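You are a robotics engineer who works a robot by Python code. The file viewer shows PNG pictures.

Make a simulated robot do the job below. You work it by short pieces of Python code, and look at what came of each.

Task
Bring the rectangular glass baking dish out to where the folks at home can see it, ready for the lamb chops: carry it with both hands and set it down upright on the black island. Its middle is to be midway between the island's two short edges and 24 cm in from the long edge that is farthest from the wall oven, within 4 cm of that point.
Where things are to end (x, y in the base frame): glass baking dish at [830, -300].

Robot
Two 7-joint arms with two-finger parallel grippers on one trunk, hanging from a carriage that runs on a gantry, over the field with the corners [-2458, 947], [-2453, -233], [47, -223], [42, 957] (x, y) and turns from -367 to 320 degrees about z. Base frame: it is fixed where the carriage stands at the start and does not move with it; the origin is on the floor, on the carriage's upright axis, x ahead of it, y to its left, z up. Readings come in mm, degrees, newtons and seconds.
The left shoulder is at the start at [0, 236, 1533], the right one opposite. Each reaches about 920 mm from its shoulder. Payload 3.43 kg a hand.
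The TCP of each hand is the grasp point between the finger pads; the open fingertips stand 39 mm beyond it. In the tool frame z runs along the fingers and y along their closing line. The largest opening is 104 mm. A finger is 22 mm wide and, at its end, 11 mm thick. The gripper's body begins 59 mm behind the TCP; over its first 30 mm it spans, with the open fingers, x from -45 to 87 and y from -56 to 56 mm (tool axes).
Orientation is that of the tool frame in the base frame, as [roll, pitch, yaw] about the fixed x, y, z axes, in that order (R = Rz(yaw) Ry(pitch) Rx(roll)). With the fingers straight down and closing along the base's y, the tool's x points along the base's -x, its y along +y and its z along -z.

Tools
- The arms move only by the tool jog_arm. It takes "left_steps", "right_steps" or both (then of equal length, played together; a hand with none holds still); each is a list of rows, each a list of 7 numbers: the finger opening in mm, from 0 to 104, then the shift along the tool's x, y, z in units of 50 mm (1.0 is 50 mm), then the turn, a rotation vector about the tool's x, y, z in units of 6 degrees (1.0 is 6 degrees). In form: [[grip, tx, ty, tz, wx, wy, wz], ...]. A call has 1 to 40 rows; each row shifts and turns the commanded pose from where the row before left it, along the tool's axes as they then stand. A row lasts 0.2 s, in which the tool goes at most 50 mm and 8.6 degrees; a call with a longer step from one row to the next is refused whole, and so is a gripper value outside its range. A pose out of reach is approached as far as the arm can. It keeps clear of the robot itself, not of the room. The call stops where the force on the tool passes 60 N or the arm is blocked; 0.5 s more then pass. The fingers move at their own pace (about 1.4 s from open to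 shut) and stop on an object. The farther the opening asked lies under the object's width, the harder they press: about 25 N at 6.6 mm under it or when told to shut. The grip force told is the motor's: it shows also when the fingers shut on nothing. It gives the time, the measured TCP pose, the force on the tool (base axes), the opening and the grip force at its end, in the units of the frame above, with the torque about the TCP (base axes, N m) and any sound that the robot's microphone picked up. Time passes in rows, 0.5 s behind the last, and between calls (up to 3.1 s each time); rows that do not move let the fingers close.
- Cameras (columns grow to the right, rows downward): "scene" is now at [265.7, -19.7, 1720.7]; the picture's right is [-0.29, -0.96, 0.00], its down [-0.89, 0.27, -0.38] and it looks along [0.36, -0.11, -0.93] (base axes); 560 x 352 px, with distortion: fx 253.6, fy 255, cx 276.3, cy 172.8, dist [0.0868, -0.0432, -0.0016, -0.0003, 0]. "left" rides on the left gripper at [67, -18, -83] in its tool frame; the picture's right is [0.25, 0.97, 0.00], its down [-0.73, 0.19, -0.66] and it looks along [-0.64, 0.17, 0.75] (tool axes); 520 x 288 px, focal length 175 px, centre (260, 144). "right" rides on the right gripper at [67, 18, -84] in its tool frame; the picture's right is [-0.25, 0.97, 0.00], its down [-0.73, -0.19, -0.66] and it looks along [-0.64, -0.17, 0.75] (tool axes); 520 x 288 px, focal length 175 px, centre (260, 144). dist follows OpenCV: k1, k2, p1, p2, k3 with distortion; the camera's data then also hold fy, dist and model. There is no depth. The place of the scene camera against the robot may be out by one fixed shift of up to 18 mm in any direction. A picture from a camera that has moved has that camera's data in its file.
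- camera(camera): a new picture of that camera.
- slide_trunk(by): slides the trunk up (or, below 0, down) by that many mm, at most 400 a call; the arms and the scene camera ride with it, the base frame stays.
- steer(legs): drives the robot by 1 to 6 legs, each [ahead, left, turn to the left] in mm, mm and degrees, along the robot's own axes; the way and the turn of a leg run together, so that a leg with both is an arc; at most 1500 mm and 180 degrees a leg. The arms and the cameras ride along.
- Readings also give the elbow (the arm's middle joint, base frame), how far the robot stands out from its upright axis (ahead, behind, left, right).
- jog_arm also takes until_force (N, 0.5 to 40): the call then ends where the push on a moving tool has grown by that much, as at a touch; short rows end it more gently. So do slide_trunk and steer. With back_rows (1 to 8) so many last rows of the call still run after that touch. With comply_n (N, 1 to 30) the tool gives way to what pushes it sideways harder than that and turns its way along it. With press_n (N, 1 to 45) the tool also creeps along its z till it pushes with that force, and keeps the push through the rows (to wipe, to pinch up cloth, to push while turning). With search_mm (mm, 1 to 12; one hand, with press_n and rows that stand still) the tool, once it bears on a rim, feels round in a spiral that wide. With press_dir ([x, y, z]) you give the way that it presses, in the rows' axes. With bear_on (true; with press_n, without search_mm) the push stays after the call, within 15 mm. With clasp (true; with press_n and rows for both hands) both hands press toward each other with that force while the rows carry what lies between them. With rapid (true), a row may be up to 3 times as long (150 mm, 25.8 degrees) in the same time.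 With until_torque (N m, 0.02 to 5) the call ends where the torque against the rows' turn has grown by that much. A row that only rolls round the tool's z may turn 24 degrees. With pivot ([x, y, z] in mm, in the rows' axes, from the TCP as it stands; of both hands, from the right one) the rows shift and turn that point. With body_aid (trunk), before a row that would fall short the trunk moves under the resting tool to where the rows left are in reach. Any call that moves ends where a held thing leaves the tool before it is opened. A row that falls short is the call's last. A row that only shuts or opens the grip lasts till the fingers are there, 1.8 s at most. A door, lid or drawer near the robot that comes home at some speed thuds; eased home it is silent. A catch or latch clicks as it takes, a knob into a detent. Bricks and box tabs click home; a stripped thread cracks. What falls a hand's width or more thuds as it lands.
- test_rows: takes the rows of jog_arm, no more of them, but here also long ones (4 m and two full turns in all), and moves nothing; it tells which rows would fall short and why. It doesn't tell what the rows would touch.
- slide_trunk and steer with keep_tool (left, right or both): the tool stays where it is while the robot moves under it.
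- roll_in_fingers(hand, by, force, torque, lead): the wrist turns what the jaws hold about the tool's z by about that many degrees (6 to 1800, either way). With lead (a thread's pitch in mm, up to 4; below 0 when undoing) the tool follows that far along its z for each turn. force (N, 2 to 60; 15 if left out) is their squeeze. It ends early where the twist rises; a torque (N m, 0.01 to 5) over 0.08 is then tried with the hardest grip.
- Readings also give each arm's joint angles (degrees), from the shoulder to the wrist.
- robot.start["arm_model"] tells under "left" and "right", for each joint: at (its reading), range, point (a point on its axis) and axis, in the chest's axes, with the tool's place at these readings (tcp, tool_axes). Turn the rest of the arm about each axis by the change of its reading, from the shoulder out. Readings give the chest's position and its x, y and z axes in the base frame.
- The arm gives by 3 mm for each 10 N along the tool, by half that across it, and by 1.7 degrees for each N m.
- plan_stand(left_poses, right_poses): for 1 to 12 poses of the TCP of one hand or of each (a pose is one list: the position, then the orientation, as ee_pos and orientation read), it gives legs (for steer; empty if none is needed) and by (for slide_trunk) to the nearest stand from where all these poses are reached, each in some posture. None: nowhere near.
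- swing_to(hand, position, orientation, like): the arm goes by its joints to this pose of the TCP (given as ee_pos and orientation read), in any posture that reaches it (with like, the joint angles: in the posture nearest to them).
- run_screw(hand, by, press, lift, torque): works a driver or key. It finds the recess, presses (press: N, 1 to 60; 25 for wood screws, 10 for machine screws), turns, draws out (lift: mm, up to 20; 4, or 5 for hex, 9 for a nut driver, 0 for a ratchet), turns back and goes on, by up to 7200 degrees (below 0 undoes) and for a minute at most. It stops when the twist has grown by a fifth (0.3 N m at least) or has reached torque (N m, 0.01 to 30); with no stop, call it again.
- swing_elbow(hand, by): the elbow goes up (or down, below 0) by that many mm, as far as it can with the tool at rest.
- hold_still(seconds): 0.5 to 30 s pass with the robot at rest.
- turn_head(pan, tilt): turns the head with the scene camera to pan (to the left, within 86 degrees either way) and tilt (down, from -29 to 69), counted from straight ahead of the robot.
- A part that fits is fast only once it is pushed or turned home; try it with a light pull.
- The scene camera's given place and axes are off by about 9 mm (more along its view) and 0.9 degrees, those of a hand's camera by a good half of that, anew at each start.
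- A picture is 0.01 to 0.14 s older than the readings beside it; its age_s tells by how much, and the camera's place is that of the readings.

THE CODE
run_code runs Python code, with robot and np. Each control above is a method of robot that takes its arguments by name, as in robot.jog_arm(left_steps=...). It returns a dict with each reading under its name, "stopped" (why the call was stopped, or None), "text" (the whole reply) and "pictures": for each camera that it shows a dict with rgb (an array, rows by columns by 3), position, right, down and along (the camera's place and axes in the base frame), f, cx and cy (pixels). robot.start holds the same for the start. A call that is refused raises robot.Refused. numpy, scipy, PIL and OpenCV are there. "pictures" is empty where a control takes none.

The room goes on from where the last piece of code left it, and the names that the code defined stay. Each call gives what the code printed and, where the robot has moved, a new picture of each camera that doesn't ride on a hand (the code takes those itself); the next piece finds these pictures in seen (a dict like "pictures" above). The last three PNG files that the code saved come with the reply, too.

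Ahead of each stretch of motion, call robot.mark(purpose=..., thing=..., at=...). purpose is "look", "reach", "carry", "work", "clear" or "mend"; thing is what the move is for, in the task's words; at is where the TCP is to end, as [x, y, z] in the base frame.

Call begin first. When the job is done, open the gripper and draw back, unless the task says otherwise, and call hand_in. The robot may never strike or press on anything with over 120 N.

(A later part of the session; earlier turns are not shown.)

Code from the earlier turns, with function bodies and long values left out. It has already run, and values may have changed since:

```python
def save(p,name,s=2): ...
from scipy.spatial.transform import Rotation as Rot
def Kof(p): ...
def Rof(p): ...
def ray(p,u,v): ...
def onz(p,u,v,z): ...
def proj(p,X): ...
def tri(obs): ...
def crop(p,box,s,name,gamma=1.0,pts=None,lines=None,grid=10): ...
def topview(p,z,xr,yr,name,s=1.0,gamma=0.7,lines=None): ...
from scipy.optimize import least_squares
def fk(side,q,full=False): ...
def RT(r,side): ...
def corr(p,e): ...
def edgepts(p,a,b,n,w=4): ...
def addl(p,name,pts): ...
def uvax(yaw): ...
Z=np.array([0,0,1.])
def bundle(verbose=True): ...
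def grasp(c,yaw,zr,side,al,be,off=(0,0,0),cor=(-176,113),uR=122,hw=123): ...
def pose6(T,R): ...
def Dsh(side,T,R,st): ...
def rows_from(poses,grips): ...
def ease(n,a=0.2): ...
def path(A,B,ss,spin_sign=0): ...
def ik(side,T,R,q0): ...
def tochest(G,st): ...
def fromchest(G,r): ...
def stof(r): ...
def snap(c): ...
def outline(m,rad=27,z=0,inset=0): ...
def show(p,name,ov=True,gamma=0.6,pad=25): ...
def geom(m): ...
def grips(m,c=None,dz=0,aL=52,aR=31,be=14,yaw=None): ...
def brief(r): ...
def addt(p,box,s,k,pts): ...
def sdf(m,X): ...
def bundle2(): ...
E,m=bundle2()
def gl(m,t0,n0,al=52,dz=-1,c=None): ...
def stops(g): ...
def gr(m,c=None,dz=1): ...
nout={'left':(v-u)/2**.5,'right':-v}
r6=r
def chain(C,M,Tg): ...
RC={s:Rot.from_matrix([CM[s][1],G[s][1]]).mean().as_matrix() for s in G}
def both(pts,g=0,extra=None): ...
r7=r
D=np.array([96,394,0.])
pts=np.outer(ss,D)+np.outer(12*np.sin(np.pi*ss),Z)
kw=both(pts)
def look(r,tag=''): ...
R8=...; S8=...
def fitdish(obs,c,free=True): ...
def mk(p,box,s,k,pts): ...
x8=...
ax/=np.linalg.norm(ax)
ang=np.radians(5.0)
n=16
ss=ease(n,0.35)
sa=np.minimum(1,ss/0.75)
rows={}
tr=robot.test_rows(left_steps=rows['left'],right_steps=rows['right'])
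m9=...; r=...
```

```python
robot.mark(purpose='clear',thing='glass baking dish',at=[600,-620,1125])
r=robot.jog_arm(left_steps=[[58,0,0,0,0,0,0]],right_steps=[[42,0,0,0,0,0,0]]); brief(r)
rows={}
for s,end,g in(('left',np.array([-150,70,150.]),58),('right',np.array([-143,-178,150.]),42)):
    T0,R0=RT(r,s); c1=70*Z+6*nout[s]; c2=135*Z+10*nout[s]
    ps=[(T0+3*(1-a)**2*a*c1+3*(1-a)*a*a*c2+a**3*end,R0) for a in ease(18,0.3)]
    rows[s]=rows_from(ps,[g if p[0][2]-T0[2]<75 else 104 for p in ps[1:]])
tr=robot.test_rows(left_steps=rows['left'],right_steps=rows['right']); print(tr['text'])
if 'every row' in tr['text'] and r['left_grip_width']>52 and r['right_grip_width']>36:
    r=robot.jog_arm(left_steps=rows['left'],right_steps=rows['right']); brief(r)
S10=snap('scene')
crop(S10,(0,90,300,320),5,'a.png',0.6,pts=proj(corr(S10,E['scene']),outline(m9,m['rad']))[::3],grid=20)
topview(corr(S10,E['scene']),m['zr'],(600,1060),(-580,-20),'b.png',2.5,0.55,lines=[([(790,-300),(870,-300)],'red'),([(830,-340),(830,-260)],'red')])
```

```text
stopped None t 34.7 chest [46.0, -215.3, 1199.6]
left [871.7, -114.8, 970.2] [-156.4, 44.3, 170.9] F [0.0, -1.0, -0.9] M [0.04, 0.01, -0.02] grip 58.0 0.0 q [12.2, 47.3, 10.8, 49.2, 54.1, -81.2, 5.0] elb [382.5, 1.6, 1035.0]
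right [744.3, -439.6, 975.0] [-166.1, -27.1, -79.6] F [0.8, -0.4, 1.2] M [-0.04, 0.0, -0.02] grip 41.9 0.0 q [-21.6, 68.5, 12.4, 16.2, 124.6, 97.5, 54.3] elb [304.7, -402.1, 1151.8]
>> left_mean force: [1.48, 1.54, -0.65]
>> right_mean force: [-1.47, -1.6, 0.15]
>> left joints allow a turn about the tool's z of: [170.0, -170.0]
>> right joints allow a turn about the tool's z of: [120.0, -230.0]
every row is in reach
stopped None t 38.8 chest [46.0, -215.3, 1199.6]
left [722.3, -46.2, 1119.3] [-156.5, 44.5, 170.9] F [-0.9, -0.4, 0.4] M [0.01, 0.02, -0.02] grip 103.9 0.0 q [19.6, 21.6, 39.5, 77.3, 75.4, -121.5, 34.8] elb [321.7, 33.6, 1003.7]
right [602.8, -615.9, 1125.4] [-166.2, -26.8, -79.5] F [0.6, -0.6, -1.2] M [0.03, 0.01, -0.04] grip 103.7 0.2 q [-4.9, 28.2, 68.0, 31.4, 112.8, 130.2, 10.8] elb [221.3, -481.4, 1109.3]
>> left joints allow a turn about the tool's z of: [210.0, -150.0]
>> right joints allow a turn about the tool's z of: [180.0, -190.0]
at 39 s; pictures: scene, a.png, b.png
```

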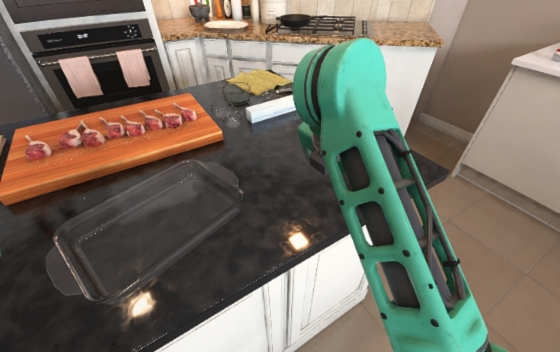

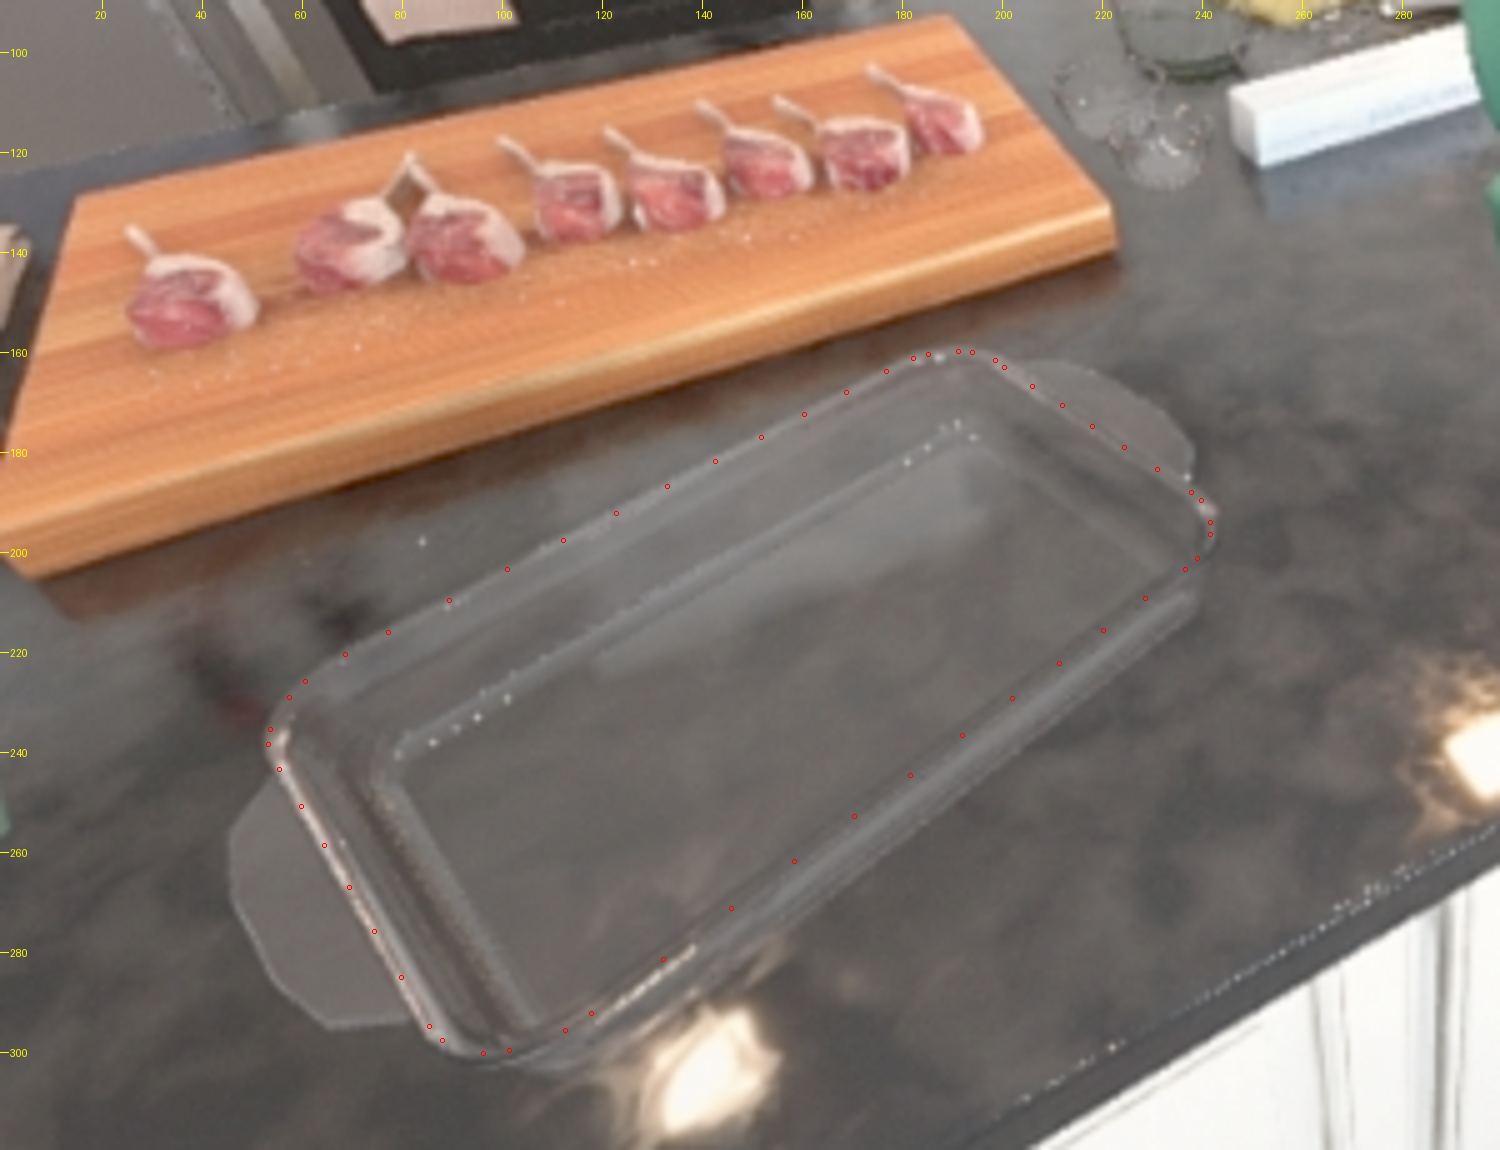

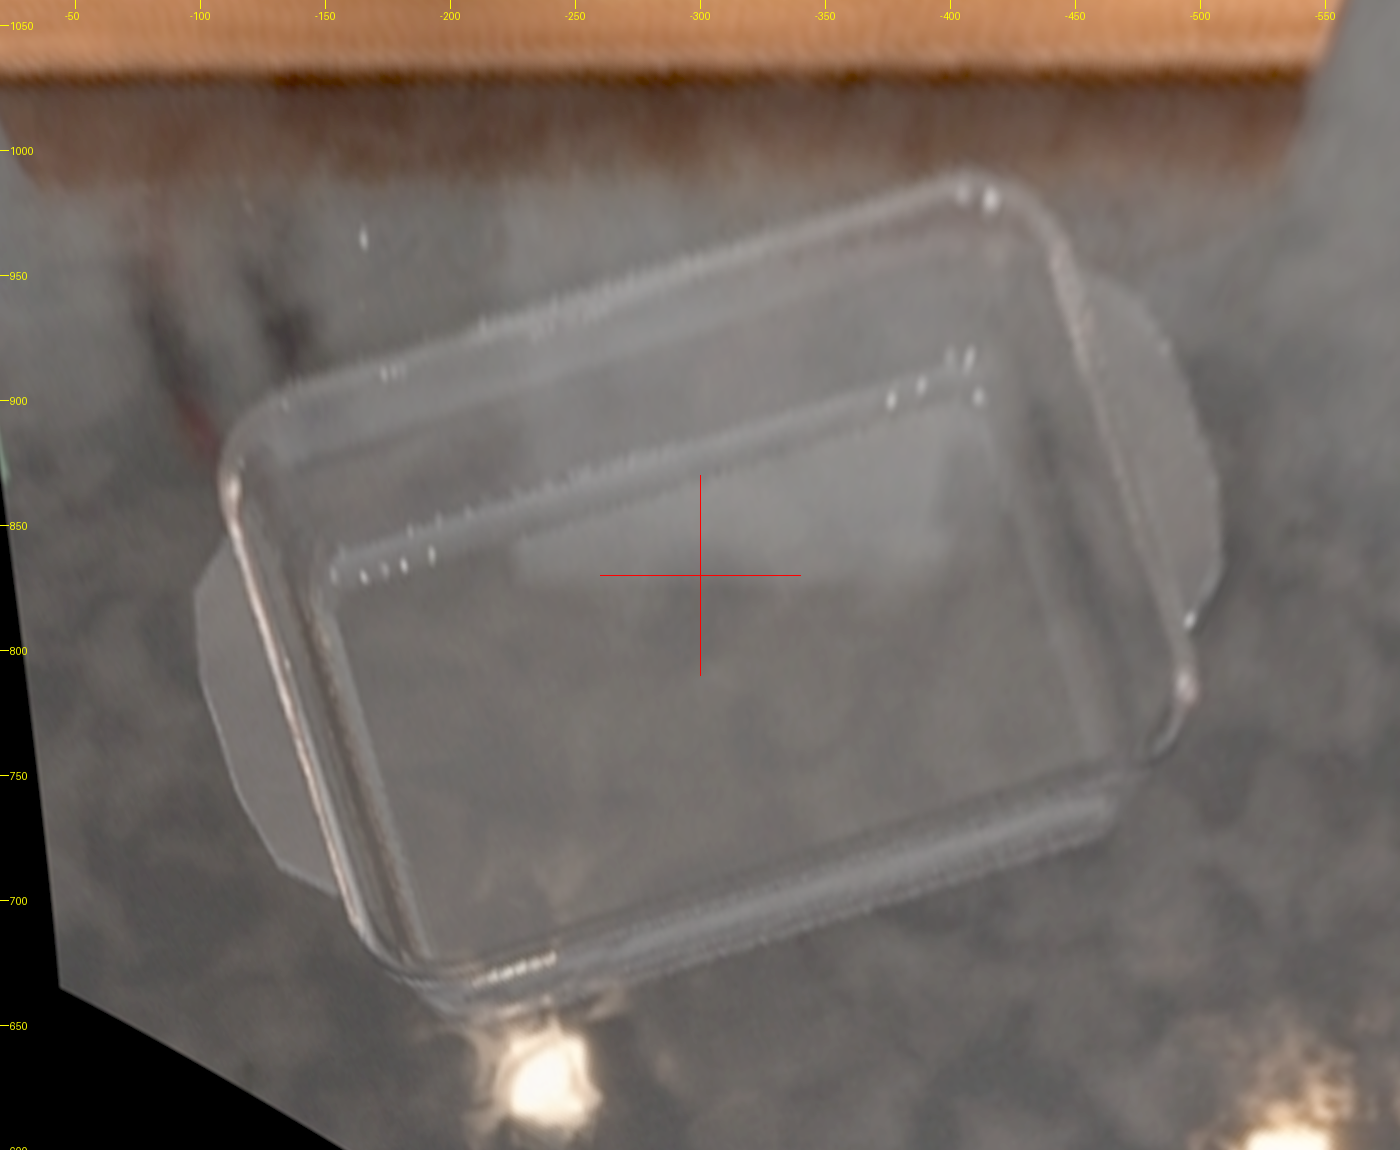

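Request:
hand_in()

```text
Handed in.
```

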